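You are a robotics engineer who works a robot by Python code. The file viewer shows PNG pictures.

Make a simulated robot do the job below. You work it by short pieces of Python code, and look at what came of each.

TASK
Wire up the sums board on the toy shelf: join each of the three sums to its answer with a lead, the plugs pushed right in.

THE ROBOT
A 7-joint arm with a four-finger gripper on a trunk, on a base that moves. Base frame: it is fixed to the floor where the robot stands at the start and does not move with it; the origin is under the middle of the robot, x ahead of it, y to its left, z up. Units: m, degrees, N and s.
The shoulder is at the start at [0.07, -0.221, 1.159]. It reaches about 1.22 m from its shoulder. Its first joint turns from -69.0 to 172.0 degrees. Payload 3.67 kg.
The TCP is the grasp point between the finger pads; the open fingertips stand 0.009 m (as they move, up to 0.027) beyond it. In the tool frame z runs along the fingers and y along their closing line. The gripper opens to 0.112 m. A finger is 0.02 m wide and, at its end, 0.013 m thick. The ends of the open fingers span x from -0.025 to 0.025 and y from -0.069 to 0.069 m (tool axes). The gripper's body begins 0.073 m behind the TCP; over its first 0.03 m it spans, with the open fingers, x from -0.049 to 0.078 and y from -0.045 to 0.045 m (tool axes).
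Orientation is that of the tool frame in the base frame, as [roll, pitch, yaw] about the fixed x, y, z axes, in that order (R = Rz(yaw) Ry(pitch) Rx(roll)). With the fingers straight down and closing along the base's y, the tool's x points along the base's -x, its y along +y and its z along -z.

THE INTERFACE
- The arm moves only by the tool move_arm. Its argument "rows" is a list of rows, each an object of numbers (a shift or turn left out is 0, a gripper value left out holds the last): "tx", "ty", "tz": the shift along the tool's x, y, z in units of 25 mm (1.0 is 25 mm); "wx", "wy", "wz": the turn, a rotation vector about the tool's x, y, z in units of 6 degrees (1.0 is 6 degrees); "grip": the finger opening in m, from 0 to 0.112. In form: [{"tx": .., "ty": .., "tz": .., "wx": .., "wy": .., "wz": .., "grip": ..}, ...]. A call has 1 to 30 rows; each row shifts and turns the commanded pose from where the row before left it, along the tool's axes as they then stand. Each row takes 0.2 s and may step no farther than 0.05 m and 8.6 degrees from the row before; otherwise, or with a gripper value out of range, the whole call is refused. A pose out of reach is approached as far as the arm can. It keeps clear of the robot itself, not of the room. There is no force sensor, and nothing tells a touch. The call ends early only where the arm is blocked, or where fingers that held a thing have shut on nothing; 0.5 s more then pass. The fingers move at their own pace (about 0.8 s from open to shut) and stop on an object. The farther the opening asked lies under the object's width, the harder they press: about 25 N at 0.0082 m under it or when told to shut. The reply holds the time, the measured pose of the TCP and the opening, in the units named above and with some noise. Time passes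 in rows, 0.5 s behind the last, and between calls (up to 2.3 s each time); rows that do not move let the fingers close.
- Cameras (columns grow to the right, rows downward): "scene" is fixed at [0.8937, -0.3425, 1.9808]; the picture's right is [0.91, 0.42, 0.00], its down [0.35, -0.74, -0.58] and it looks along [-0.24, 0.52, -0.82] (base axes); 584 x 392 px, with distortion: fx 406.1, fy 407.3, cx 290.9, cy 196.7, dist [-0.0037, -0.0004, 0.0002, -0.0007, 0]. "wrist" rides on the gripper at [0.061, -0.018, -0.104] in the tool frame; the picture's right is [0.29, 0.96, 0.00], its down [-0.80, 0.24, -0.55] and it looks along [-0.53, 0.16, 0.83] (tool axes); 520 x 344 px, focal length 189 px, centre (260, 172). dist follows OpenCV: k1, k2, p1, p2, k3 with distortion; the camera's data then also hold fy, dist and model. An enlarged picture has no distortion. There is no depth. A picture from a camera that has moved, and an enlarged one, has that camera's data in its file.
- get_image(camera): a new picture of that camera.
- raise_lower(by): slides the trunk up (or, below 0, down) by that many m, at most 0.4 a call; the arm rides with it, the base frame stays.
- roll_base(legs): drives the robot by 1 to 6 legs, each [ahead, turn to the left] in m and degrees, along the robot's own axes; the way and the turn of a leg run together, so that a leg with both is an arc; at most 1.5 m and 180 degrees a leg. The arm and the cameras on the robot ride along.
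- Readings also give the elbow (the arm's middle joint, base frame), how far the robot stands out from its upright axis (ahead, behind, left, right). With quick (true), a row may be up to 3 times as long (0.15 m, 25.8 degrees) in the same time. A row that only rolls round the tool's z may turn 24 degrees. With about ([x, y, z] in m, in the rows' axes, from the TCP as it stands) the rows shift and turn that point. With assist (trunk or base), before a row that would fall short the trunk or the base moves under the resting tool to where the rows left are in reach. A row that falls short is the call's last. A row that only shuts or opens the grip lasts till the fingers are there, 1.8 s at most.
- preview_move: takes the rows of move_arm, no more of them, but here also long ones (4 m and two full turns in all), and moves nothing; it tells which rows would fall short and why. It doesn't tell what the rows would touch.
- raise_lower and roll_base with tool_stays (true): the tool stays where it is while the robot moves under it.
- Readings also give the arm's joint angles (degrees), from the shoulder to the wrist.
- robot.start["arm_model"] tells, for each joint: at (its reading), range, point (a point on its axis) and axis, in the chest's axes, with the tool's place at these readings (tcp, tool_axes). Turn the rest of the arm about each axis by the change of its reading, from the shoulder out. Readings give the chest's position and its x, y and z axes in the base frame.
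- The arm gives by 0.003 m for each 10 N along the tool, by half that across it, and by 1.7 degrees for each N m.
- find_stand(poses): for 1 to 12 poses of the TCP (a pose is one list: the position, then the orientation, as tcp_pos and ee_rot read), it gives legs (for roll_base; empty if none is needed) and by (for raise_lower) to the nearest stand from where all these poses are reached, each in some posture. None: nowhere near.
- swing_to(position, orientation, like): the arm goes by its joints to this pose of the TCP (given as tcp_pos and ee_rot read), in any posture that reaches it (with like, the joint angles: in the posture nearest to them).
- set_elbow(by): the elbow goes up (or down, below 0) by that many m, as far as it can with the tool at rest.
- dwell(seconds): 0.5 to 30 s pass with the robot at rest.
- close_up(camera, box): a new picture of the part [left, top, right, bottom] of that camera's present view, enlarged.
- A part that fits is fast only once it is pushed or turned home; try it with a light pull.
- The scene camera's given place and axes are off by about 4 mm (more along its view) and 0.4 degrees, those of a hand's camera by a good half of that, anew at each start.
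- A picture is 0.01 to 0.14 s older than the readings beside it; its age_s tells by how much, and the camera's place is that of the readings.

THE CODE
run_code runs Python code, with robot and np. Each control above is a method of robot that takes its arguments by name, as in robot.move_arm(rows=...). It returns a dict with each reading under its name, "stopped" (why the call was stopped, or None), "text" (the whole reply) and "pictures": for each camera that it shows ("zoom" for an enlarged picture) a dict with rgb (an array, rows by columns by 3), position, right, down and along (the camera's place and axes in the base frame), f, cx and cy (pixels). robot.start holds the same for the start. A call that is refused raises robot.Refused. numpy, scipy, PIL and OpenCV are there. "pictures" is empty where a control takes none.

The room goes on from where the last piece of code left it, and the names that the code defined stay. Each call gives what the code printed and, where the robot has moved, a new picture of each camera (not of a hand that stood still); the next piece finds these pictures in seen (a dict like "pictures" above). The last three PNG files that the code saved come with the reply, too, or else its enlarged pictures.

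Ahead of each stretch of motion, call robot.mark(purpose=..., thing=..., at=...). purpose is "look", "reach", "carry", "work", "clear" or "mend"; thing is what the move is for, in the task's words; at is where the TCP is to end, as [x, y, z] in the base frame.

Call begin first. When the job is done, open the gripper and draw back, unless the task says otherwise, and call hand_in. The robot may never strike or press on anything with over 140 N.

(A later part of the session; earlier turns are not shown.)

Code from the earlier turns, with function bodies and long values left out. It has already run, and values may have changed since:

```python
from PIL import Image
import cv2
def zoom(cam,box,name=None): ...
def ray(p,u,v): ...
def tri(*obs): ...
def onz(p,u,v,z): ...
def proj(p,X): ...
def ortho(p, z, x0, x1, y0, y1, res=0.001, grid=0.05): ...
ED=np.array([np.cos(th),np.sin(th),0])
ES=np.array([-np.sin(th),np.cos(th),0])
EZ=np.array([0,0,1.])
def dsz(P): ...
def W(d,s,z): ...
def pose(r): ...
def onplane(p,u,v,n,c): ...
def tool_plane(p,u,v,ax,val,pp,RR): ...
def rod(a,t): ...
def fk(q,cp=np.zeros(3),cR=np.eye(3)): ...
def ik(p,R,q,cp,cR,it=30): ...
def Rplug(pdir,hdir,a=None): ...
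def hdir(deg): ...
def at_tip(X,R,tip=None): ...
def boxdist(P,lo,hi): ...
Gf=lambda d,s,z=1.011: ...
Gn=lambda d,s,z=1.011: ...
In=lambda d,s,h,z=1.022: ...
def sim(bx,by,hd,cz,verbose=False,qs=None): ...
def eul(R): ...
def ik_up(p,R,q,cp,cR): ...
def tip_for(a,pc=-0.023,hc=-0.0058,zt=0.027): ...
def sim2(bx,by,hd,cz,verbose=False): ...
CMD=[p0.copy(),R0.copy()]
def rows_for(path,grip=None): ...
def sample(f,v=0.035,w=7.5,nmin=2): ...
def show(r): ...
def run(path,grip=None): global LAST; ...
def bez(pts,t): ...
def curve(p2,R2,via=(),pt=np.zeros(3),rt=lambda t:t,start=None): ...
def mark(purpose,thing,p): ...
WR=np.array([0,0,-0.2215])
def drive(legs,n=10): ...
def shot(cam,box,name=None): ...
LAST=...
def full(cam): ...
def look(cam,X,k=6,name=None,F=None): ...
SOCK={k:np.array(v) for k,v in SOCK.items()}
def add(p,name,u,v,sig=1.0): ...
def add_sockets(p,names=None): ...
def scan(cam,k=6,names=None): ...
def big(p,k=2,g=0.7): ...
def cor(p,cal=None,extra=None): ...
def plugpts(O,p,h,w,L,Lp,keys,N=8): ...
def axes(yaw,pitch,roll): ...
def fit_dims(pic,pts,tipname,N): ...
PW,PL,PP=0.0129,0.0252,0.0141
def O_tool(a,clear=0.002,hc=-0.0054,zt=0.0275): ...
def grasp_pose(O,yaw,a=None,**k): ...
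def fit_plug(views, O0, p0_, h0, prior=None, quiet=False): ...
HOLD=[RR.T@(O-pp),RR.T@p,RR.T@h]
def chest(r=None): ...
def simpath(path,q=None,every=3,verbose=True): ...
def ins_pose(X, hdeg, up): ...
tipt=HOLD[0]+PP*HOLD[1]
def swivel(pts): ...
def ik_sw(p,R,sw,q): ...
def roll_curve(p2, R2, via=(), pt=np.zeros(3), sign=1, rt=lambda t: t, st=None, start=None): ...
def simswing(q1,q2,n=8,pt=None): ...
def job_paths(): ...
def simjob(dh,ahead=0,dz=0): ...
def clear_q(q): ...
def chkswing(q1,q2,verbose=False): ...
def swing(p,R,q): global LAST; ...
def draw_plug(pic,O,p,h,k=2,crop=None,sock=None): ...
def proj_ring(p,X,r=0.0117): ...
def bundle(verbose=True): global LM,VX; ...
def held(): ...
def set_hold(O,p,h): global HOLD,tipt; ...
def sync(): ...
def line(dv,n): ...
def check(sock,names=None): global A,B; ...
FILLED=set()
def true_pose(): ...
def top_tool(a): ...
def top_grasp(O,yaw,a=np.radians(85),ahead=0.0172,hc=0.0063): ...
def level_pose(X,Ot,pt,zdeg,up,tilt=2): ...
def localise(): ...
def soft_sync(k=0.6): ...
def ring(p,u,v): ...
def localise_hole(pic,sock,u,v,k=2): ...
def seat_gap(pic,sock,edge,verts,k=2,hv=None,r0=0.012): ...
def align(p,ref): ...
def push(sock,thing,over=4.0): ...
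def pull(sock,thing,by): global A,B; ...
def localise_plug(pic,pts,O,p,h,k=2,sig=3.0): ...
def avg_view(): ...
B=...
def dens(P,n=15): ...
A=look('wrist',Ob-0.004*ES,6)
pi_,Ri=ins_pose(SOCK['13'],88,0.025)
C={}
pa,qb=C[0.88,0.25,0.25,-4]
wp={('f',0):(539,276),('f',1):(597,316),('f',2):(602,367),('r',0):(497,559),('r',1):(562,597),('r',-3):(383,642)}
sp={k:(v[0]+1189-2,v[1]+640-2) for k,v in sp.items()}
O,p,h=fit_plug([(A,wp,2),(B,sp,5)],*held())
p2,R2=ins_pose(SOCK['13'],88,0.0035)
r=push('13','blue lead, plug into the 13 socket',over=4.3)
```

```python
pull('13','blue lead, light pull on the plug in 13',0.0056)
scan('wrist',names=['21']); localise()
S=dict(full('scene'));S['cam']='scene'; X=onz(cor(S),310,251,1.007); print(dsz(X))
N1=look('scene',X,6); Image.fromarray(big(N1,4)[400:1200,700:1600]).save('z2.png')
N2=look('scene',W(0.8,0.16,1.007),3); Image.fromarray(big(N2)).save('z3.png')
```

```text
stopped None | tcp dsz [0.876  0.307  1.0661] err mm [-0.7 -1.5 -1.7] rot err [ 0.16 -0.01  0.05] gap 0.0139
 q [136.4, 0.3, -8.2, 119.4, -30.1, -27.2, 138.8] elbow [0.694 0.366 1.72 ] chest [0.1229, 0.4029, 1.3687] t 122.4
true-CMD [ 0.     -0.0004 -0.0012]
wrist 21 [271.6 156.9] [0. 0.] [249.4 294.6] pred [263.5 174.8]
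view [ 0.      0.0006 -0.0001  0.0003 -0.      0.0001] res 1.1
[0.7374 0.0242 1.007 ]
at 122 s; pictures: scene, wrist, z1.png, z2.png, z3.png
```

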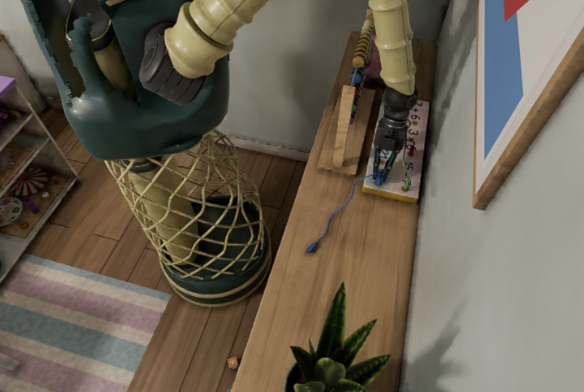

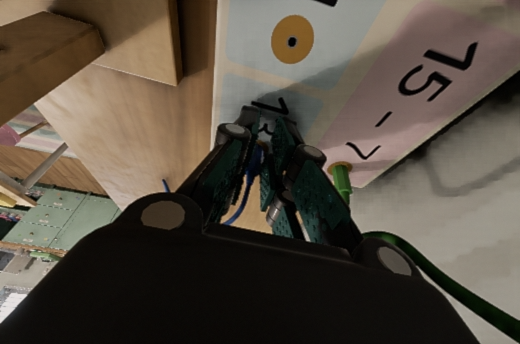

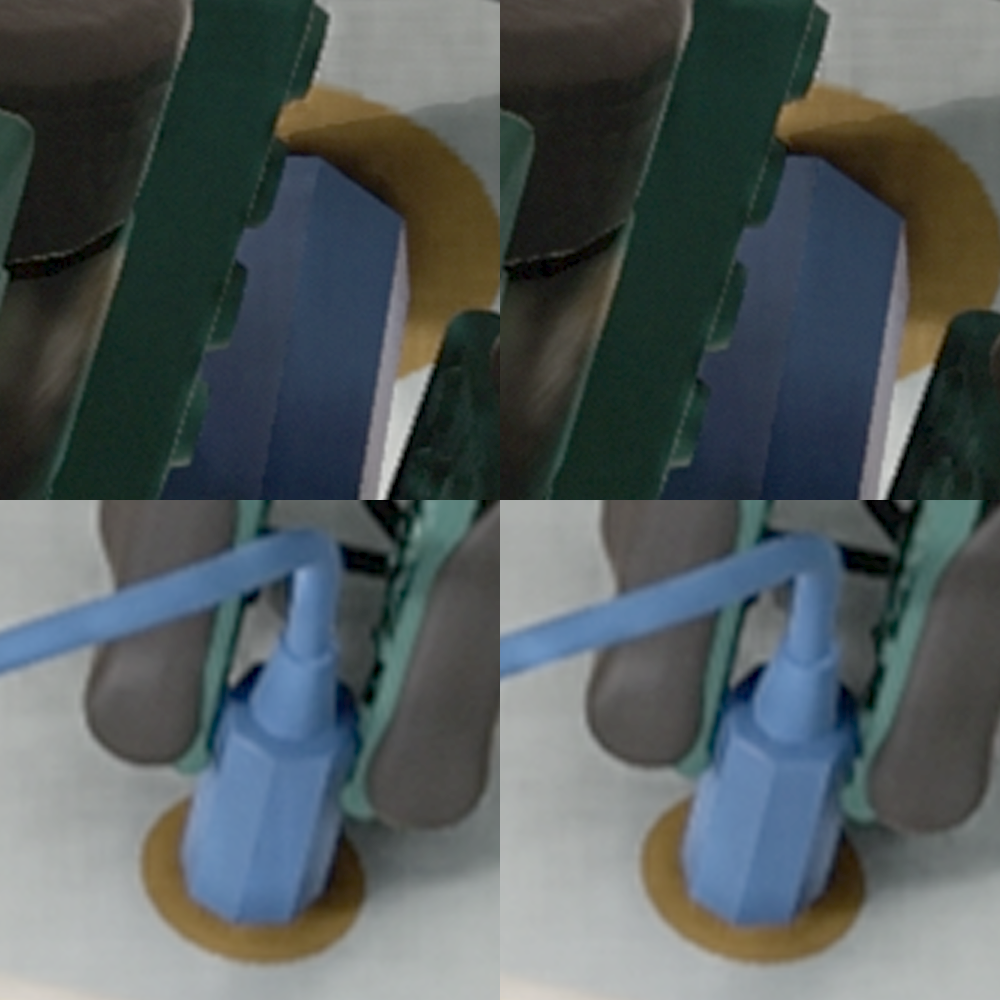

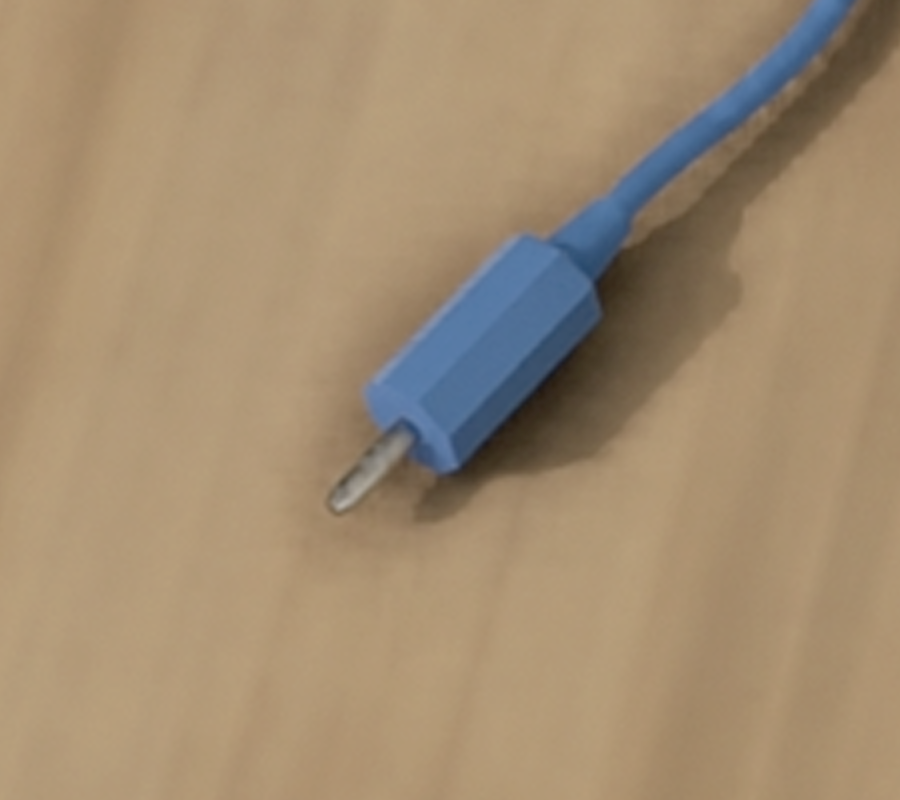

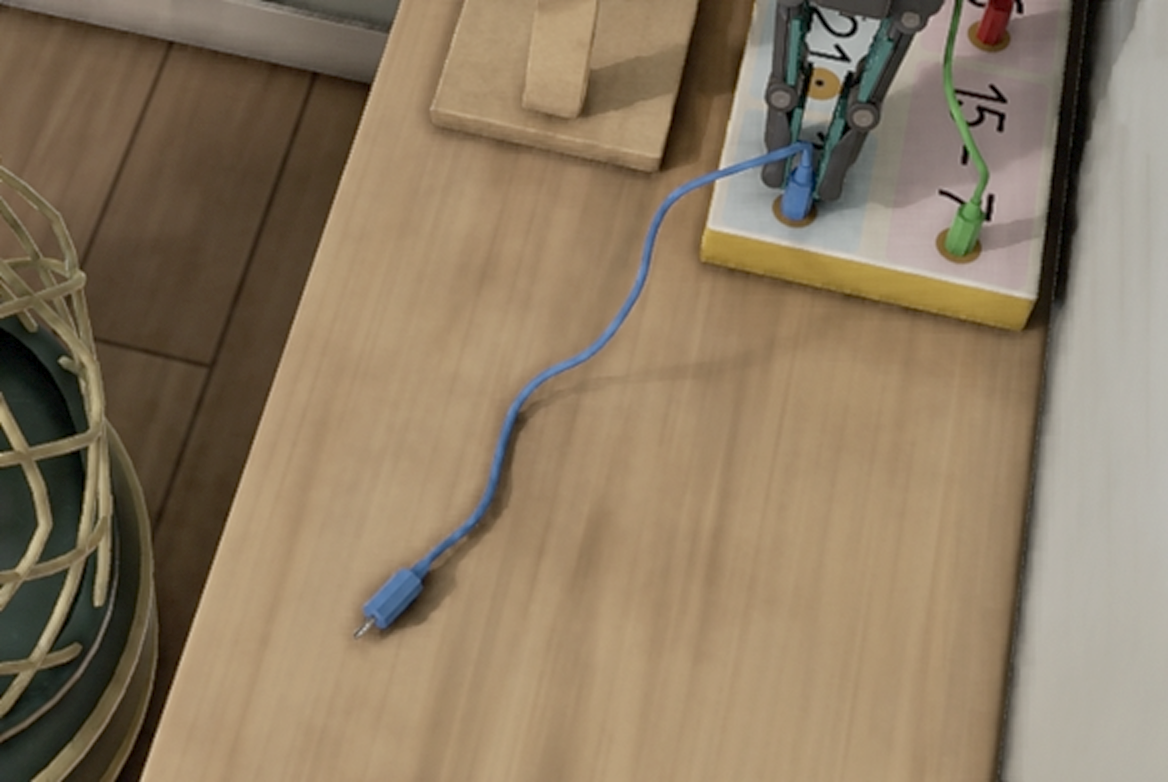

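```python
FILLED.add('13')
sp={'tip':(341,499),('f',0):(417,396),('f',1):(380,379),('f',-1):(451,436),('f',-2):(460,467),('r',0):(559,251),('r',-1):(594,286)}
sp={k:(v[0]+700-1.5,v[1]+400-1.5) for k,v in sp.items()}
On,pn,hn=fit_plug([(N1,sp,4)],X,hdir(243),EZ,prior=lambda O,p,h:[(O[2]-1.007)/.0001,p[2]/.003]); yaw=np.degrees(np.arctan2(pn@ES,pn@ED))%360; print(yaw)
AL=np.radians(22)
pg,Rg=grasp_pose(On,yaw,clear=0.0022); print('wrist',dsz(pg+Rg@WR))
neutral=CMD[0]-0.0012*EZ; pre=pg+0.022*EZ+0.004*hdir(yaw)
fA=roll_curve(pre,Rg,via=[neutral+0.14*EZ,W(0.84,0.14,1.16),pre+W(0.0,0.0,0.08)],sign=-1,start=(neutral,CMD[1]),rt=lambda t:(t-0.1)/0.75,st=lambda t:(t-0.1)/0.75)
pathA=sample(fA,v=0.03,w=7.8)
q=simpath(pathA+[(pg,Rg)],every=2); print(len(pathA),robot.preview_move(rows=rows_for((pathA+[(pg,Rg)])[-30:]))['text'])
HOLDs=[v.copy() for v in HOLD]; HOLD[0]=O_tool(AL); HOLD[1]=np.array([np.sin(AL),0,np.cos(AL)]); tt=HOLD[0]+PP*HOLD[1]
p7,R7=ins_pose(SOCK['7+6'],112,0.025); HOLD[:]=HOLDs
fB=roll_curve(p7,R7,via=[On+W(0.02,0.03,0.17),W(0.90,0.25,1.24),W(0.95,0.56,1.24)],pt=tt,sign=1,start=(pg,Rg),rt=lambda t:(t-0.1)/0.55,st=lambda t:(t-0.03)/0.6)
pathB=sample(fB,v=0.03,w=7.8); q=simpath(pathB,q,every=2); print([dsz(p+R@tt).round(3) for p,R in pathB[::2]])
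```

```text
O [0.7316 0.0216 1.007 ] p [-0.4378 -0.8991  0.0001] | tool O [-0.253  -0.1359  0.1527] tip [-0.2652 -0.1417  0.157 ] a -70.4 side -24.2 roll -2.4 res 0.8 sd [0.0003 0.0002 0.0001 0.0231 0.0756 0.0177]
244.03926082168934
wrist [0.8377 0.2394 1.1178]
0 [138.   0.  -8. 120. -30. -28. 138.] e 0.0002 tcp [0.877 0.308 1.078] elb [0.69 0.36 1.73] arm-abacus 0.036 hand-abacus 0.054 wall 0.083
2 [142.   2.  -8. 121. -32. -33. 134.] e 0.0002 tcp [0.873 0.296 1.119] elb [0.67 0.33 1.76] arm-abacus 0.047 hand-abacus 0.052 wall 0.085
4 [144.   5.  -7. 120. -37. -41. 123.] e 0.0000 tcp [0.869 0.279 1.138] elb [0.67 0.31 1.77] arm-abacus 0.055 hand-abacus 0.046 wall 0.086
6 [145.   8.  -6. 120. -42. -47. 111.] e 0.0000 tcp [0.862 0.258 1.149] elb [0.67 0.28 1.77] arm-abacus 0.059 hand-abacus 0.031 wall 0.084
8 [145.  11.  -5. 121. -46. -53.  99.] e 0.0000 tcp [0.853 0.233 1.156] elb [0.68 0.25 1.77] arm-abacus 0.058 hand-abacus 0.018 wall 0.083
10 [145.  14.  -5. 122. -50. -58.  87.] e 0.0000 tcp [0.842 0.207 1.158] elb [0.69 0.23 1.76] arm-abacus 0.055 hand-abacus 0.022 wall 0.085
12 [144.  17.  -5. 122. -53. -62.  74.] e 0.0000 tcp [0.83  0.18  1.156] elb [0.7  0.2  1.75] arm-abacus 0.048 hand-abacus 0.046 wall 0.089
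14 [143.  20.  -6. 123. -57. -66.  62.] e 0.0000 tcp [0.816 0.154 1.151] elb [0.71 0.18 1.74] arm-abacus 0.044 hand-abacus 0.058 wall 0.094
16 [142.  22.  -6. 124. -60. -70.  50.] e 0.0000 tcp [0.803 0.129 1.144] elb [0.72 0.17 1.72] arm-abacus 0.043 hand-abacus 0.056 wall 0.099
18 [140.  24.  -6. 125. -62. -74.  37.] e 0.0000 tcp [0.789 0.107 1.134] elb [0.74 0.15 1.71] arm-abacus 0.047 hand-abacus 0.055 wall 0.101
20 [138.  27.  -6. 125. -64. -77.  25.] e 0.0000 tcp [0.776 0.087 1.123] elb [0.75 0.14 1.69] arm-abacus 0.049 hand-abacus 0.056 wall 0.103
22 [135.  28.  -6. 124. -66. -81.  13.] e 0.0000 tcp [0.764 0.072 1.109] elb [0.77 0.13 1.66] arm-abacus 0.051 hand-abacus 0.058 wall 0.104
24 [131.  30.  -6. 124. -67. -82.   4.] e 0.0000 tcp [0.751 0.056 1.085] elb [0.79 0.12 1.63] arm-abacus 0.053 hand-abacus 0.060 wall 0.108
26 [127.  31.  -5. 123. -69. -80.   6.] e 0.0001 tcp [0.746 0.051 1.057] elb [0.8  0.13 1.61] arm-abacus 0.053 hand-abacus 0.060 wall 0.108
27 [124.  31.  -4. 122. -69. -79.   7.] e 0.0000 tcp [0.748 0.055 1.035] elb [0.81 0.13 1.59] arm-abacus 0.052 hand-abacus 0.059 wall 0.099
27 every row is in reach
0 [125.  31.  -4. 122. -68. -80.   7.] e 0.0002 tcp [0.75  0.058 1.046] elb [0.81 0.13 1.6 ] arm-abacus 0.050 hand-abacus 0.058 wall 0.102
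2 [134.  31.  -4. 125. -68. -80.   5.] e 0.0000 tcp [0.76  0.076 1.095] elb [0.77 0.12 1.65] arm-abacus 0.041 hand-abacus 0.048 wall 0.111
4 [140.  29.  -4. 127. -67. -78.  15.] e 0.0000 tcp [0.77  0.097 1.131] elb [0.74 0.12 1.69] arm-abacus 0.031 hand-abacus 0.038 wall 0.118
6 [145.  26.  -4. 128. -65. -76.  27.] e 0.0000 tcp [0.781 0.122 1.16 ] elb [0.71 0.13 1.73] arm-abacus 0.023 hand-abacus 0.030 wall 0.123
8 [148.  24.  -2. 127. -62. -73.  39.] e 0.0000 tcp [0.795 0.152 1.185] elb [0.69 0.14 1.75] arm-abacus 0.020 hand-abacus 0.027 wall 0.125
10 [151.  21.  -1. 127. -59. -70.  51.] e 0.0000 tcp [0.81  0.186 1.206] elb [0.67 0.16 1.78] arm-abacus 0.032 hand-abacus 0.033 wall 0.121
12 [152.  18.   1. 125. -55. -67.  63.] e 0.0000 tcp [0.826 0.223 1.222] elb [0.65 0.18 1.79] arm-abacus 0.052 hand-abacus 0.019 wall 0.117
14 [153.  14.   2. 123. -51. -63.  75.] e 0.0000 tcp [0.842 0.262 1.235] elb [0.63 0.2  1.8 ] arm-abacus 0.070 hand-abacus -0.009 wall 0.113
16 [154.  11.   3. 121. -47. -59.  87.] e 0.0000 tcp [0.857 0.303 1.244] elb [0.62 0.23 1.81] arm-abacus 0.086 hand-abacus 0.002 wall 0.110
18 [154.   7.   4. 119. -43. -54. 100.] e 0.0000 tcp [0.872 0.345 1.25 ] elb [0.61 0.26 1.81] arm-abacus 0.098 hand-abacus 0.016 wall 0.099
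20 [153.   4.   4. 117. -39. -49. 112.] e 0.0000 tcp [0.886 0.386 1.251] elb [0.6  0.3  1.82] arm-abacus 0.104 hand-abacus 0.033 wall 0.087
22 [152.  -1.   5. 114. -34. -46. 123.] e 0.0000 tcp [0.901 0.429 1.247] elb [0.59 0.34 1.81] arm-abacus 0.108 hand-abacus 0.055 wall 0.073
24 [147.  -3.   8. 108. -32. -49. 124.] e 0.0000 tcp [0.917 0.484 1.233] elb [0.61 0.37 1.79] arm-abacus 0.109 hand-abacus 0.072 wall 0.057
26 [142.  -6.   9. 102. -30. -50. 126.] e 0.0000 tcp [0.931 0.535 1.206] elb [0.63 0.41 1.76] arm-abacus 0.103 hand-abacus 0.086 wall 0.043
28 [137.  -8.  10.  97. -30. -49. 128.] e 0.0000 tcp [0.94  0.573 1.163] elb [0.65 0.44 1.72] arm-abacus 0.088 hand-abacus 0.095 wall 0.034
30 [132. -10.   9.  95. -30. -47. 129.] e 0.0000 tcp [0.944 0.587 1.116] elb [0.67 0.46 1.69] arm-abacus 0.069 hand-abacus 0.097 wall 0.030
31 [131. -10.   9.  95. -30. -47. 130.] e 0.0001 tcp [0.944 0.587 1.106] elb [0.67 0.47 1.68] arm-abacus 0.065 hand-abacus 0.097 wall 0.030
[array([0.727, 0.012, 1.018]), array([0.74 , 0.032, 1.063]), array([0.755, 0.054, 1.095]), array([0.771, 0.081, 1.121]), array([0.788, 0.112, 1.143]), array([0.807, 0.148, 1.162]), array([0.826, 0.186, 1.177]), array([0.845, 0.228, 1.189]), array([0.863, 0.271, 1.197]), array([0.881, 0.315, 1.201]), array([0.896, 0.359, 1.201]), array([0.911, 0.404, 1.196]), array([0.928, 0.458, 1.182]), array([0.941, 0.509, 1.155]), array([0.951, 0.548, 1.112]), array([0.954, 0.561, 1.065])]
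at 122 s; pictures: scene, wrist
```

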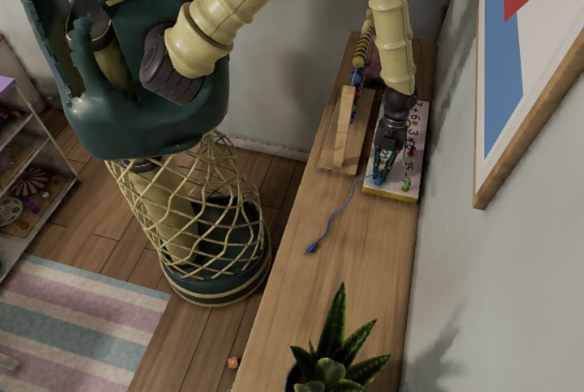

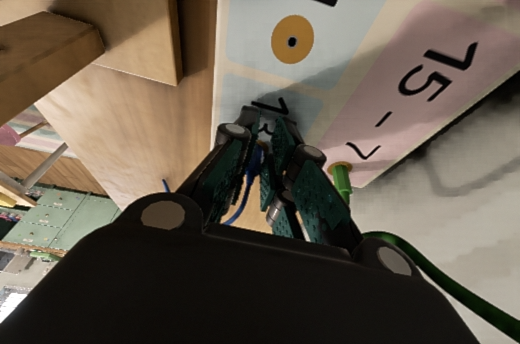

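```python
def minclear(path,q=None):
    q=np.array(LAST['joint angles'] if q is None else q); C=[]
    for p,R in path: q,e,_=ik(p,R,q,*chest()); C.append(clear_q(q)[0])
    return np.min(C,0),q
fA=roll_curve(pre,Rg,via=[neutral+0.15*EZ,W(0.90,0.13,1.16),pre+W(0.0,0.0,0.08)],sign=-1,start=(neutral,CMD[1]),rt=lambda t:(t-0.2)/0.67,st=lambda t:(t-0.25)/0.62)
pathA=sample(fA,v=0.03,w=8.2); c,q=minclear(pathA); t=robot.preview_move(rows=rows_for(pathA))['text']; print(len(pathA),c,q,t)
if c.min()>0.035 and 'every row' in t and len(pathA)<=30:
    mark('clear','blue lead, plug in 13',neutral)
    r=run([(neutral,CMD[1].copy())]*2,lambda i,n:None if i==0 else 0.036)
    mark('reach','blue lead, second plug',pg)
    r=run(pathA)
    A=look('wrist',On-0.008*pn,4); Image.fromarray(draw_plug(A,On,pn,hn)).save('z1.png')
    N1=look('scene',On,6); Image.fromarray(draw_plug(N1,On,pn,hn,k=4,crop=(450,400))).save('z2.png')
    print('true-CMD',dsz(true_pose()[0]-CMD[0]))
```

```text
27 [0.036  0.0346 0.08  ] [126.9015  29.8179  -5.962  123.0762 -68.1509 -79.0816   5.788 ] every row is in reach
at 122 s; pictures: scene, wrist
```

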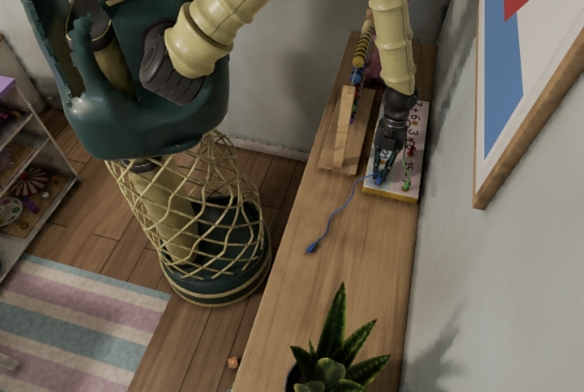

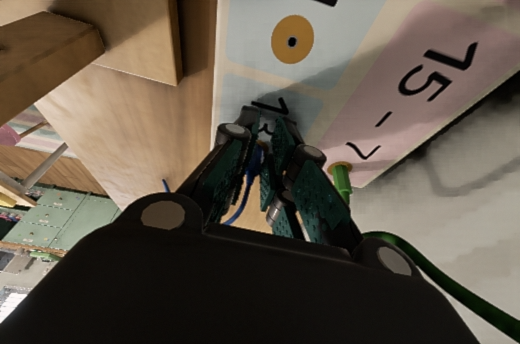

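```python
mark('clear','blue lead, plug in 13',neutral)
r=run([(neutral,CMD[1].copy())]*2,lambda i,n:None if i==0 else 0.036)
mark('reach','blue lead, second plug',pg)
r=run(pathA)
A=look('wrist',On-0.008*pn,4); Image.fromarray(draw_plug(A,On,pn,hn)).save('z1.png')
N1=look('scene',On,6); Image.fromarray(draw_plug(N1,On,pn,hn,k=4,crop=(450,400))).save('z2.png')
print('true-CMD',dsz(true_pose()[0]-CMD[0]))
```

```text
stopped None | tcp dsz [0.8765 0.3087 1.0665] err mm [-0.2  0.2 -0.1] rot err [-0.33  0.28  0.15] gap 0.0355
 q [136.3, 0.1, -8.1, 119.2, -30.0, -27.8, 138.7] elbow [0.696 0.367 1.716] chest [0.1224, 0.4027, 1.3689] t 123.3
stopped None | tcp dsz [0.7473 0.0497 1.0572] err mm [ 1.3 -1.5  0.4] rot err [-0.04  0.14  0.03] gap 0.0355
 q [127.0, 29.6, -6.1, 122.9, -67.8, -79.2, 5.3] elbow [0.8   0.137 1.61 ] chest [0.1203, 0.4024, 1.3677] t 129.1
crop origin 720 425 scale 4
true-CMD [ 0.0013 -0.0016  0.0009]
at 129 s; pictures: scene, wrist, z1.png, z2.png
```

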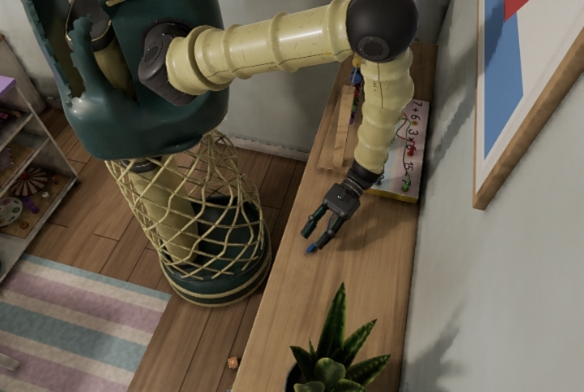

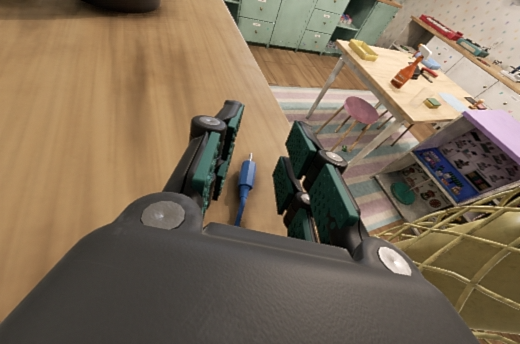

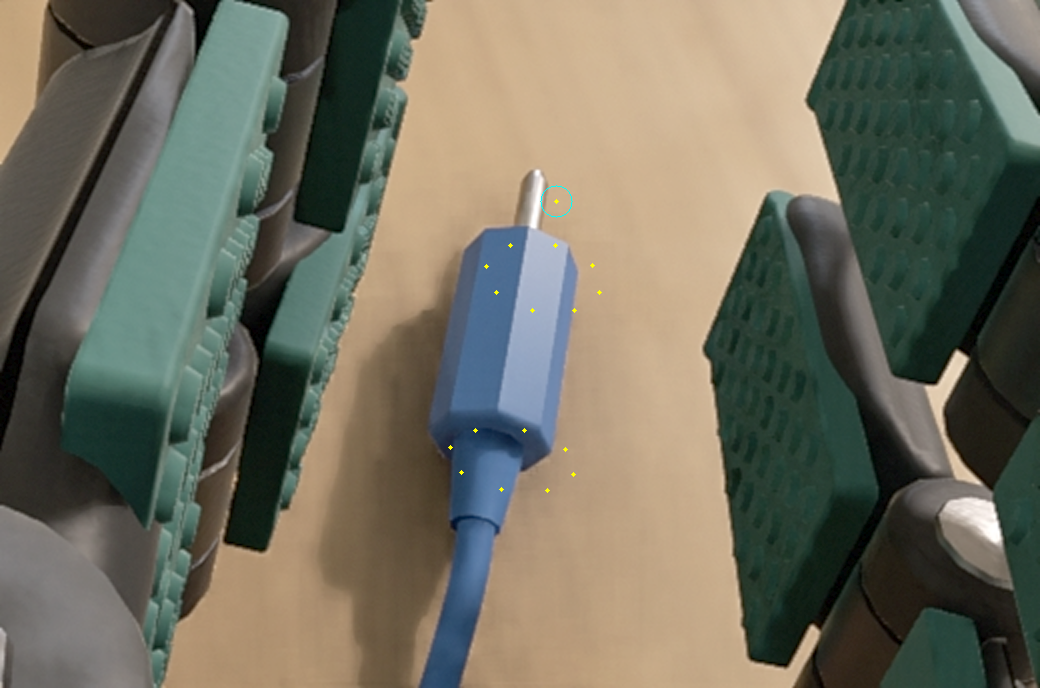

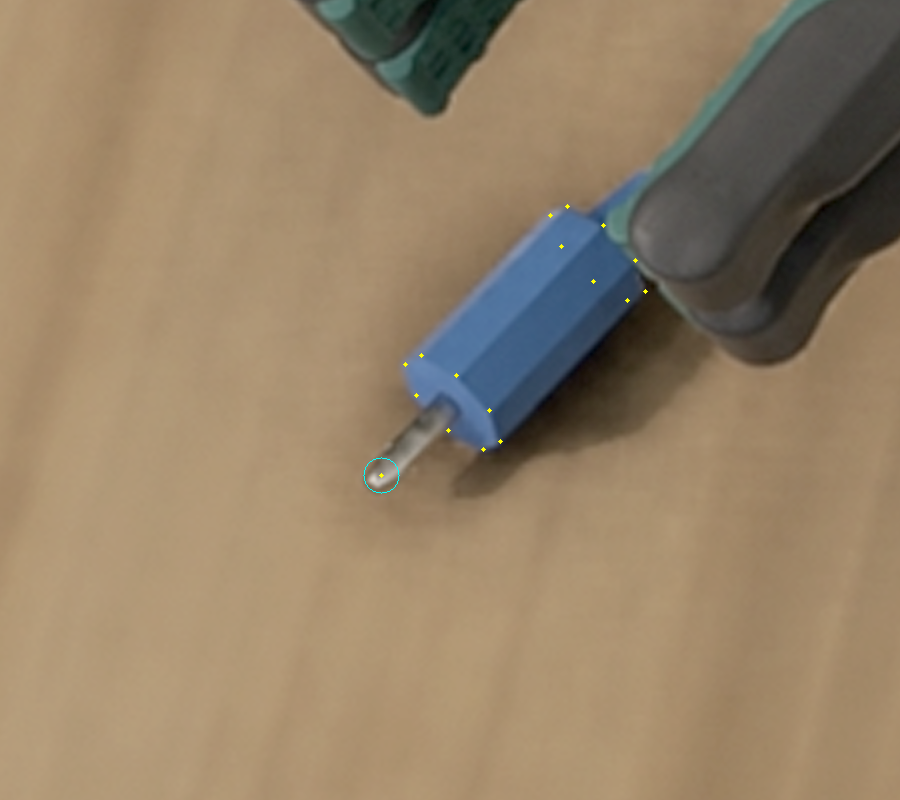

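```python
wp={'tip':(534,184),('f',-2):(462,250),('f',-1):(485,229),('f',0):(529,227),('f',1):(567,245),('f',2):(577,272),('r',-2):(429,429),('r',-1):(451,411),('r',0):(499,410),('r',1):(542,427),('r',2):(552,452)}
O1,p1,h1=fit_plug([(A,wp,2)],On,pn,hn)
O2,p2_,h2=fit_plug([(A,wp,2)],On,pn,hn,prior=lambda O,p,h:[(O[2]-1.007)/.0001,p[2]/.003])
pp,RR=true_pose()
Fz=look('scene',pp+RR@[0,0,0.02],6); c=cor(Fz); im=big(Fz,4,0.55).copy()
for sh,col in ((np.zeros(3),(255,255,0)),(On-O2,(255,0,255))):
    for x in (-.0247,.0247):
        for y in (-.0178,.0178): cv2.circle(im,tuple((proj(c,pp+sh+RR@[x,y,.0262])*4+1.5).astype(int)),3,col,-1)
Image.fromarray(im[400:1200,700:1600]).save('z1.png')
```

```text
O [0.7332 0.0183 1.0063] p [-0.4251 -0.9052  0.0019] | tool O [-0.0344 -0.0012  0.0509] tip [-0.0291 -0.0014  0.0639] a 22.0 side -0.8 roll -2.4 res 0.6 sd [0.0004 0.0009 0.0013 0.0142 0.0168 0.005 ]
O [0.7335 0.0187 1.007 ] p [-0.4255 -0.905  -0.0004] | tool O [-0.034  -0.0013  0.0501] tip [-0.0287 -0.0014  0.0632] a 21.9 side -0.7 roll -2.4 res 0.5 sd [0.0001 0.0001 0.0001 0.0054 0.0163 0.0048]
at 129 s; pictures: z1.png
```

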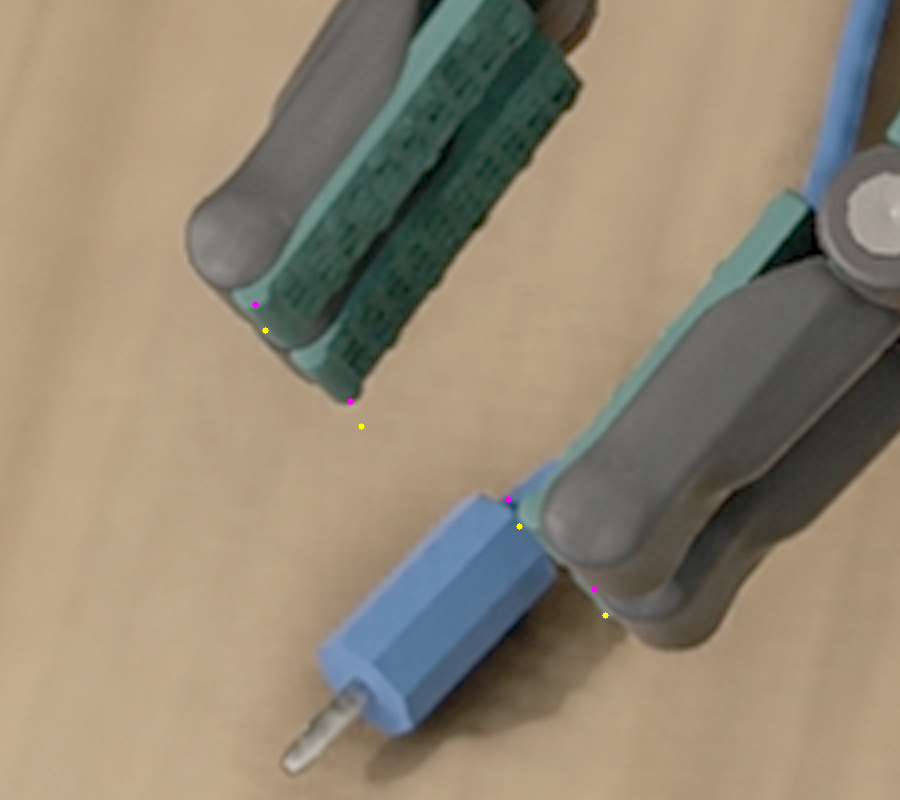

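```python
CMD[0]=true_pose()[0].copy()
pg,Rg=grasp_pose(O2,244.5,clear=0.0024); pg=pg+Rg@[0,0.0006,0]
r=run(sample(curve(pg,Rg),v=0.01))
A=look('wrist',O2-0.008*p2_,5); Image.fromarray(draw_plug(A,O2,p2_,h2)).save('z1.png')
N1=look('scene',On,6); Image.fromarray(draw_plug(N1,On,pn,hn,k=4,crop=(450,400))).save('z2.png')
print('true-CMD',dsz(true_pose()[0]-CMD[0]),O_tool(AL,0.0024))
```

```text
stopped None | tcp dsz [0.7469 0.0538 1.0355] err mm [-2.1  1.3  0.7] rot err [-0.04  0.14 -0.03] gap 0.0355
 q [123.9, 29.4, -5.0, 121.6, -68.3, -78.1, 6.3] elbow [0.813 0.143 1.59 ] chest [0.1202, 0.4029, 1.3676] t 130.3
crop origin 720 425 scale 4
true-CMD [0.0001 0.0003 0.0009] [-0.0119  0.      0.0449]
at 130 s; pictures: scene, wrist, z1.png, z2.png
```

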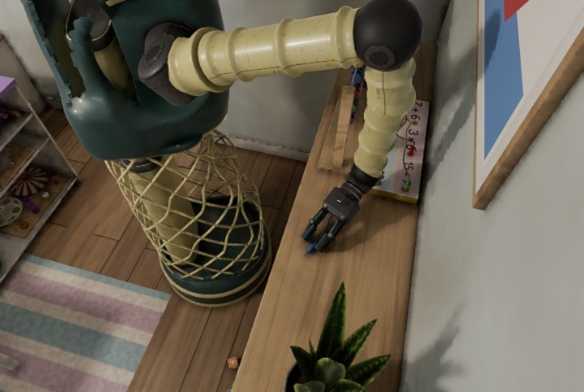

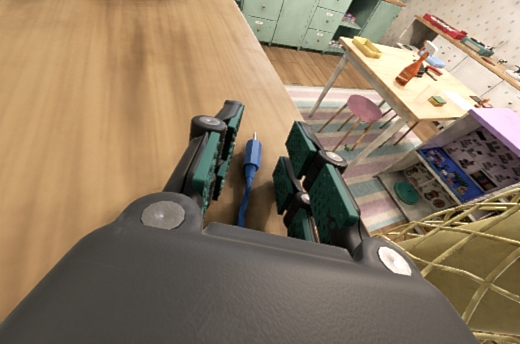

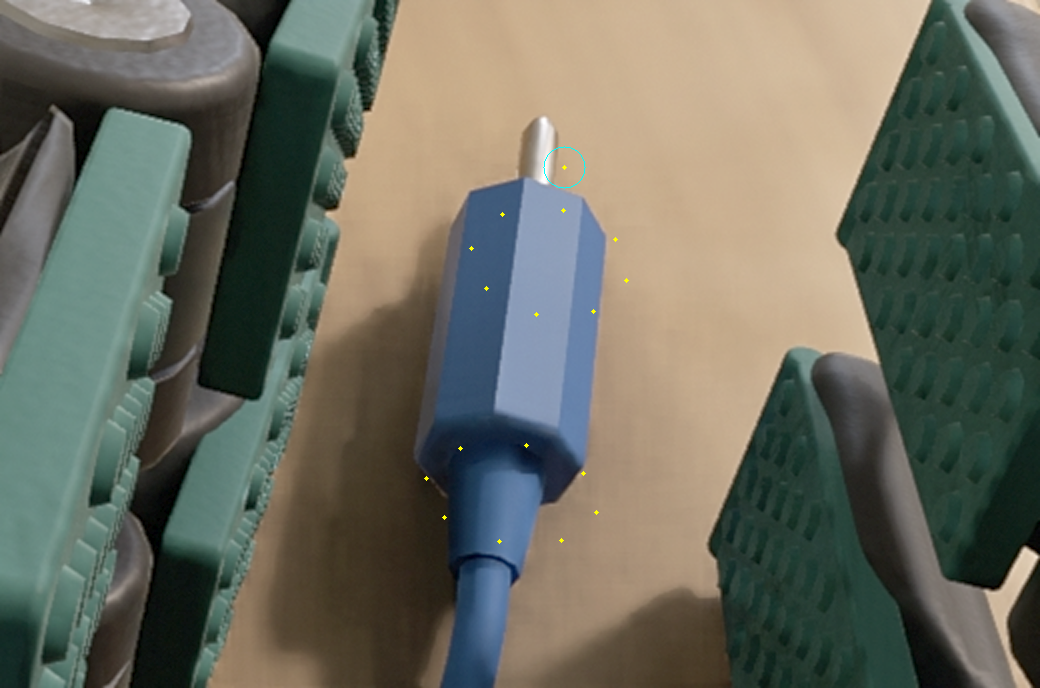

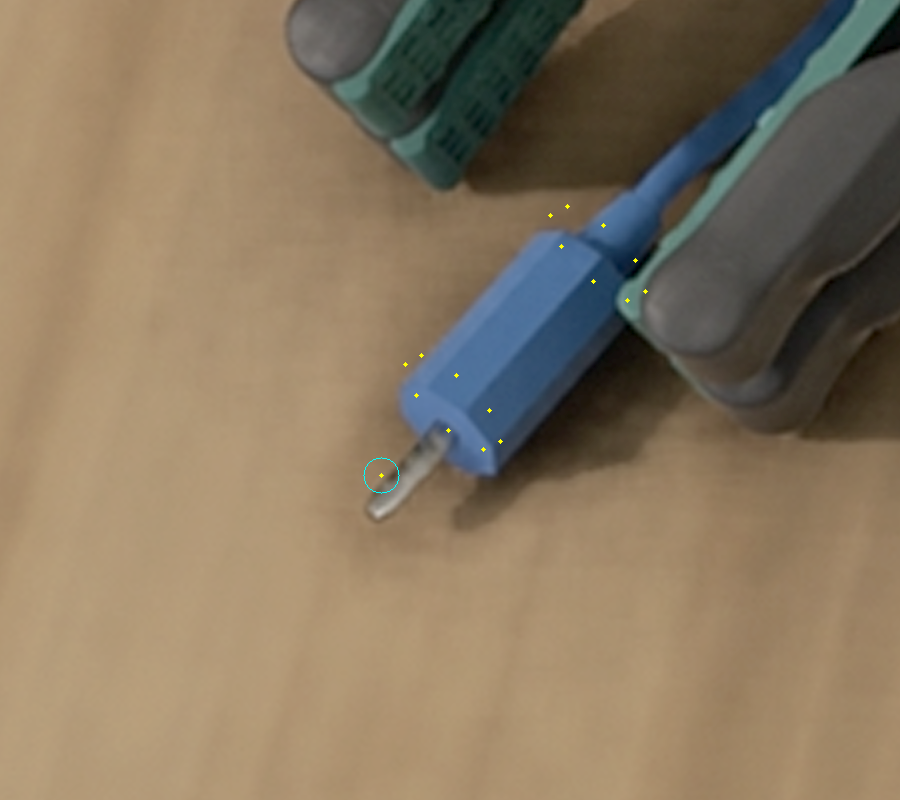

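```python
wp={'tip':(541,135),('f',-1):(470,192),('f',0):(525,178),('f',1):(582,197),('f',2):(606,236),('r',-2):(415,458),('r',-1):(434,421),('r',0):(494,411),('r',1):(558,430),('r',2):(584,467)}
O3,p3,h3=fit_plug([(A,wp,2)],O2,p2_,h2,prior=lambda O,p,h:[(O[2]-1.007)/.0001,p[2]/.003])
y3=np.degrees(np.arctan2(p3@ES,p3@ED))%360; print(y3)
CMD[0]=true_pose()[0].copy()
pg,Rg=grasp_pose(O3,y3,clear=0.0024); pg=pg+Rg@[0,0.0006,0]; print(dsz(pg-CMD[0]),'wrist',dsz(pg+Rg@WR))
if np.linalg.norm(pg-CMD[0])<0.007:
    mark('reach','blue lead, second plug',pg)
    path=sample(curve(pg,Rg),v=0.01); path+=[path[-1]]*2
    r=run(path,lambda i,n:0.0 if i==n-1 else None)
    A=look('wrist',O3-0.004*p3,6); set_hold(O3,p3,h3); Image.fromarray(draw_plug(A,*held())).save('z1.png')
    N1=look('scene',On,6); Image.fromarray(big(N1,4)[400:1200,700:1600]).save('z2.png')
```

```text
O [0.7343 0.0152 1.007 ] p [-0.3956 -0.9184  0.0012] | tool O [-0.0114 -0.0054  0.048 ] tip [-0.0062 -0.0059  0.061 ] a 22.0 side -2.2 roll -11.7 res 0.8 sd [0.0001 0.0001 0.0001 0.0043 0.0123 0.0037]
246.6968018614729
[-0.0006 -0.0032 -0.0009] wrist [0.8297 0.2382 1.1178]
stopped None | tcp dsz [0.7478 0.0502 1.0358] err mm [-0.7  0.6  1. ] rot err [-0.1   0.28  0.1 ] gap 0.0138
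 q [123.9, 28.8, -5.4, 122.5, -70.3, -77.4, 6.4] elbow [0.812 0.149 1.592] chest [0.1232, 0.4027, 1.3676] t 131.5
hold [-0.0133 -0.0017  0.0448] [0.3751 0.0005 0.927 ] corner clearance 0.0022
at 132 s; pictures: scene, wrist, z1.png, z2.png
```

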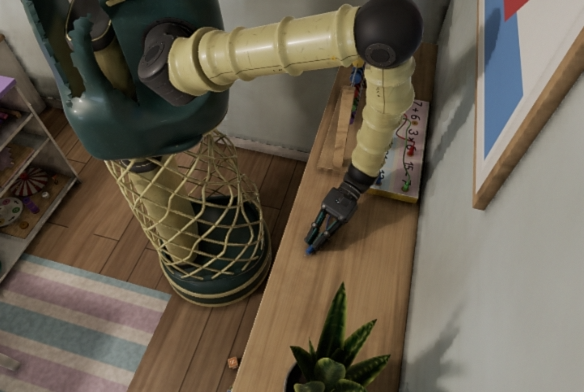

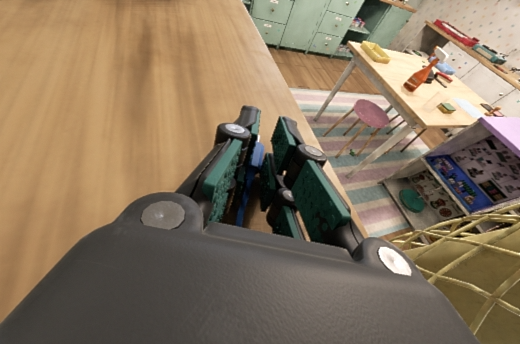

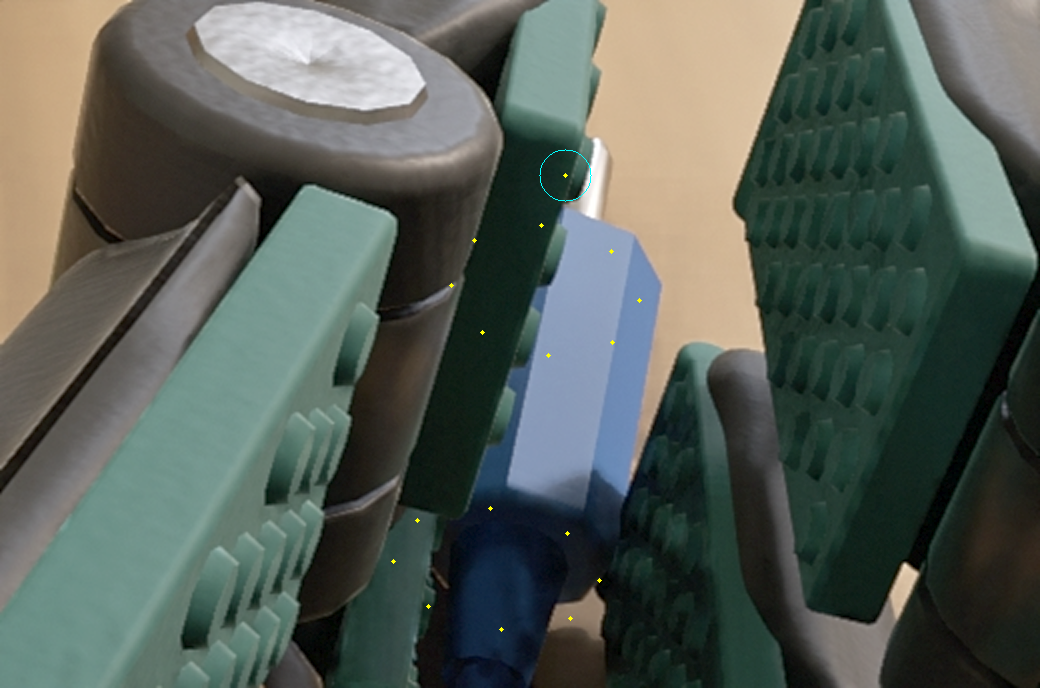

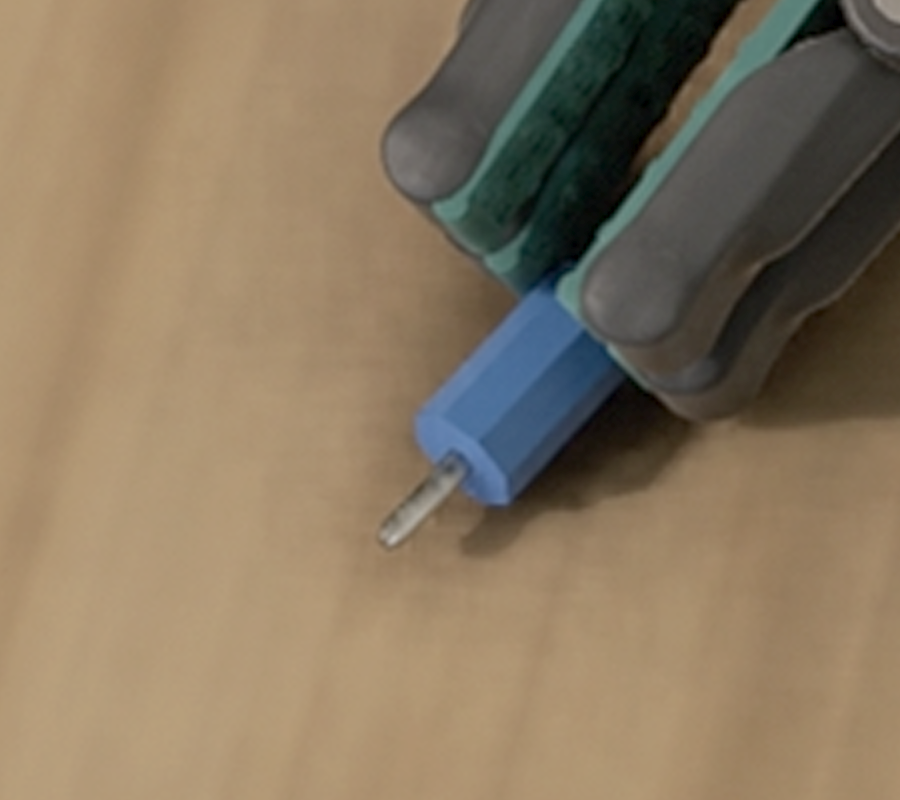

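```python
wp={'tip':(591,160),('f',0):(564,206),('f',1):(635,235),('f',2):(661,283),('r',0):(506,490),('r',1):(584,517),('r',2):(616,564),('r',3):(585,601)}
O,p,h=fit_plug([(A,wp,2)],*held(),prior=lambda O,p,h:[((O-0.022*p)[2]-1.007)/.0003]); set_hold(O,p,h)
Ot,pt=HOLD[:2]; print('pad overlap on axis mm',1000*(0.026-(Ot[2]-0.027)/pt[2]))
p7,R7=ins_pose(SOCK['7+6'],112,0.02)
best=[]
for v2 in [(0.92,0.12,1.22),(0.95,0.10,1.22)]:
  for e in (0.4,0.5):
    fB=roll_curve(p7,R7,via=[O+W(0.02,0.0,0.14),W(*v2),W(0.95,0.55,1.27)],pt=tipt,sign=1,rt=lambda t:(t-0.05)/e,st=lambda t:(t-0.03)/(e+0.05))
    pathB=sample(fB,v=0.03,w=8.2); print(v2,e,len(pathB),minclear(pathB))
print([dsz(p+R@tipt).round(3) for p,R in pathB[::2]])
```

```text
O [0.7323 0.0142 1.0075] p [-0.4137 -0.9102  0.0192] | tool O [-0.0117 -0.0001  0.0469] tip [-0.0062  0.0002  0.0599] a 22.9 side 1.2 roll -0.0 res 1.3 sd [0.0001 0.0002 0.0003 0.0058 0.0113 0.0035]
hold [-0.0122 -0.0003  0.0462] [0.3916 0.0204 0.9199] corner clearance 0.0032
pad overlap on axis mm 5.140328554061907
(0.92, 0.12, 1.22) 0.4 37 (array([0.0305, 0.0154, 0.0279]), array([129.5879,  -5.7318,  13.591 ,  93.6071, -37.5822, -51.3553,
       135.0811]))
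(0.92, 0.12, 1.22) 0.5 34 (array([0.0306, 0.0113, 0.0279]), array([130.0598,  -7.8424,  11.45  ,  93.6073, -34.0149, -49.9931,
       132.6399]))
(0.95, 0.1, 1.22) 0.4 37 (array([0.0385, 0.028 , 0.0279]), array([129.5858,  -5.7227,  13.6003,  93.6072, -37.5972, -51.3614,
       135.0912]))
(0.95, 0.1, 1.22) 0.5 34 (array([0.0397, 0.0244, 0.0279]), array([130.0466,  -7.7775,  11.5155,  93.6074, -34.1263, -50.033 ,
       132.717 ]))
[array([0.73 , 0.003, 1.018]), array([0.742, 0.009, 1.05 ]), array([0.757, 0.019, 1.076]), array([0.775, 0.034, 1.1  ]), array([0.794, 0.053, 1.121]), array([0.815, 0.078, 1.141]), array([0.835, 0.108, 1.158]), array([0.855, 0.143, 1.172]), array([0.874, 0.182, 1.184]), array([0.891, 0.225, 1.192]), array([0.908, 0.276, 1.198]), array([0.923, 0.335, 1.198]), array([0.935, 0.393, 1.192]), array([0.944, 0.45 , 1.177]), array([0.95 , 0.504, 1.15 ]), array([0.953, 0.544, 1.107]), array([0.954, 0.56 , 1.06 ])]
at 132 s; pictures: none, as the robot has not moved
```

```python
fB=roll_curve(p7,R7,via=[O+W(0.03,0.0,0.14),W(0.975,0.085,1.22),W(0.945,0.55,1.27)],pt=tipt,sign=1,rt=lambda t:(t-0.05)/0.45,st=lambda t:(t-0.03)/0.45)
path1=sample(lambda t:fB(0.55*t),v=0.03,w=8.2); c,q=minclear(path1); t=robot.preview_move(rows=rows_for(path1))['text']; print(len(path1),c,q,t)
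if c.min()>0.028 and 'every row' in t:
    mark('carry','blue lead, second plug to the 7 + 6 socket',p7)
    r=run(path1)
    pp,RR=true_pose()
    A=look('wrist',pp+RR@(HOLD[0]-0.004*HOLD[1]),6); Image.fromarray(draw_plug(A,*held())).save('z1.png')
    B=look('scene',W(0.9,0.3,1.13),2.8); Image.fromarray(big(B)).save('z2.png')
```

```text
23 [0.0482 0.0358 0.0712] [156.7872  11.6906  -3.4052 121.1497 -48.5785 -45.6691 124.021 ] every row is in reach
stopped None | tcp dsz [0.9006 0.2798 1.2472] err mm [-1.   2.  -0.8] rot err [-0.27  0.01  0.2 ] gap 0.0138
 q [156.5, 11.5, -3.2, 121.0, -48.7, -45.8, 124.1] elbow [0.602 0.213 1.82 ] chest [0.1233, 0.403, 1.3676] t 136.6
at 137 s; pictures: scene, wrist, z1.png, z2.png
```

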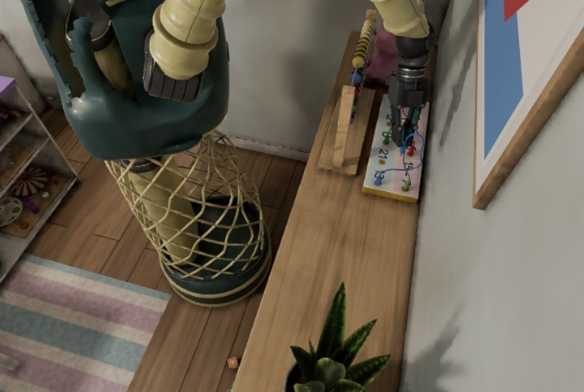

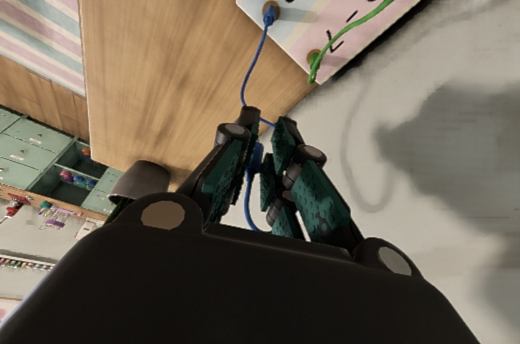

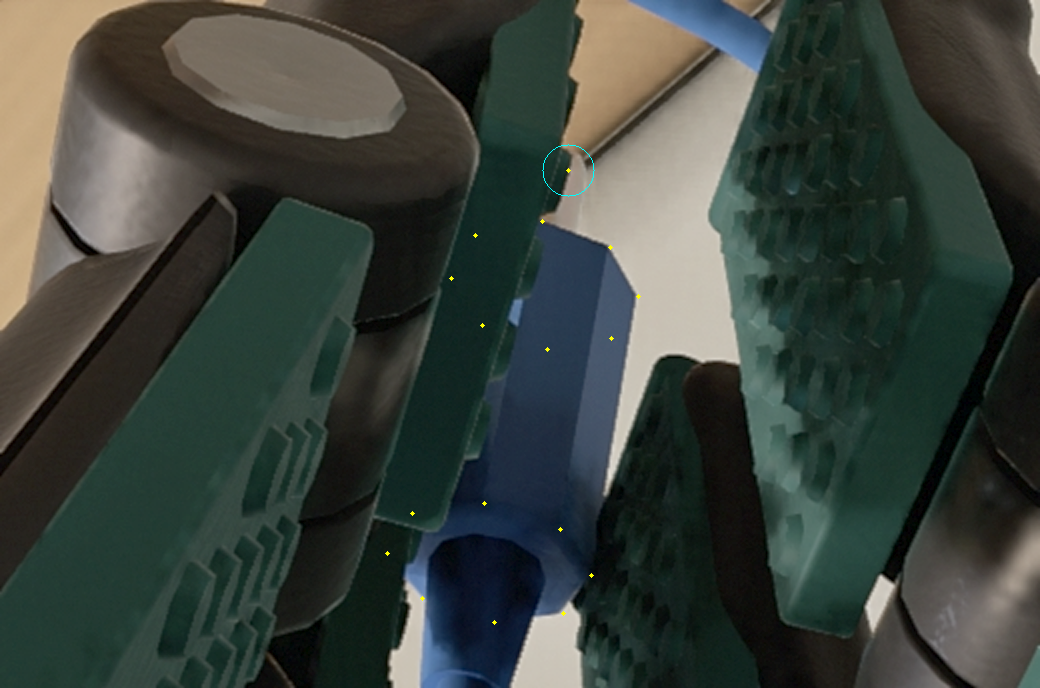

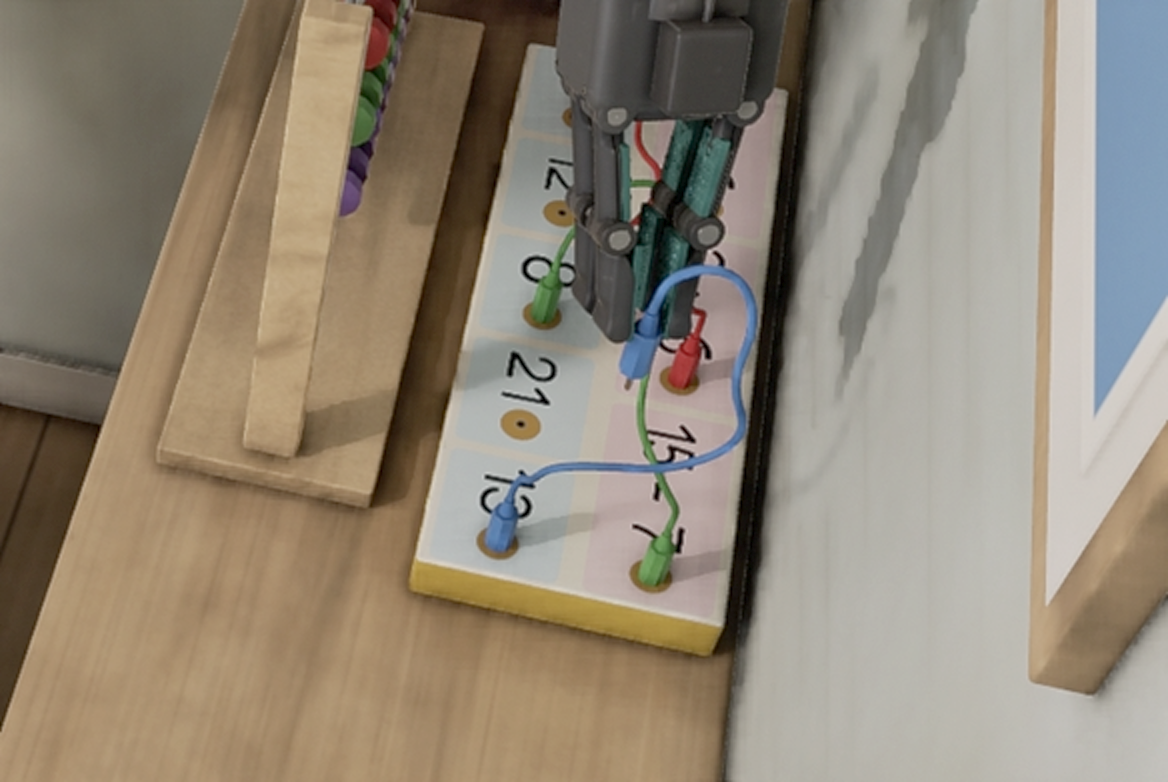

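```python
path2=sample(lambda t:fB(0.55+0.45*t),v=0.022,w=8); c,q=minclear(path2); t=robot.preview_move(rows=rows_for(path2+[(p7-0.038*EZ,R7)]))['text']; print(len(path2),c,q,t)
if c.min()>0.025 and 'every row' in t:
    r=run(path2)
    check('7+6',['12','21']); print('true-CMD',dsz(true_pose()[0]-CMD[0]))
    B2=look('scene',W(0.92,0.45,1.06),3.3); Image.fromarray(big(B2)).save('z3.png')
```

```text
20 [0.0694 0.06   0.0278] [129.6814  -6.0061  13.2999  93.6405 -37.1199 -51.1445 134.7672] every row is in reach
stopped None | tcp dsz [0.9428 0.5901 1.1005] err mm [-2.2  1.4 -1.4] rot err [-0.27  0.01  0.3 ] gap 0.0138
 q [129.4, -6.5, 13.1, 93.4, -36.7, -51.2, 134.4] elbow [0.695 0.449 1.67 ] chest [0.123, 0.4031, 1.3681] t 140.9
wrist 12 [272.6 158.7] [0. 0.] [102.3 168. ] pred [264.3 174. ]
view [-0.0001 -0.0001  0.0001 -0.0001  0.     -0.    ] res 0.2
crop origin 1213 620 scale 5
tip-socket [-0.0026  0.0013  0.0191] front-socket [-0.0025  0.0014  0.0332] axis [-0.0024 -0.0074 -1.    ]
true-CMD [-0.0026  0.0016 -0.0011]
at 141 s; pictures: scene, wrist, z1.png, z2.png, z3.png
```

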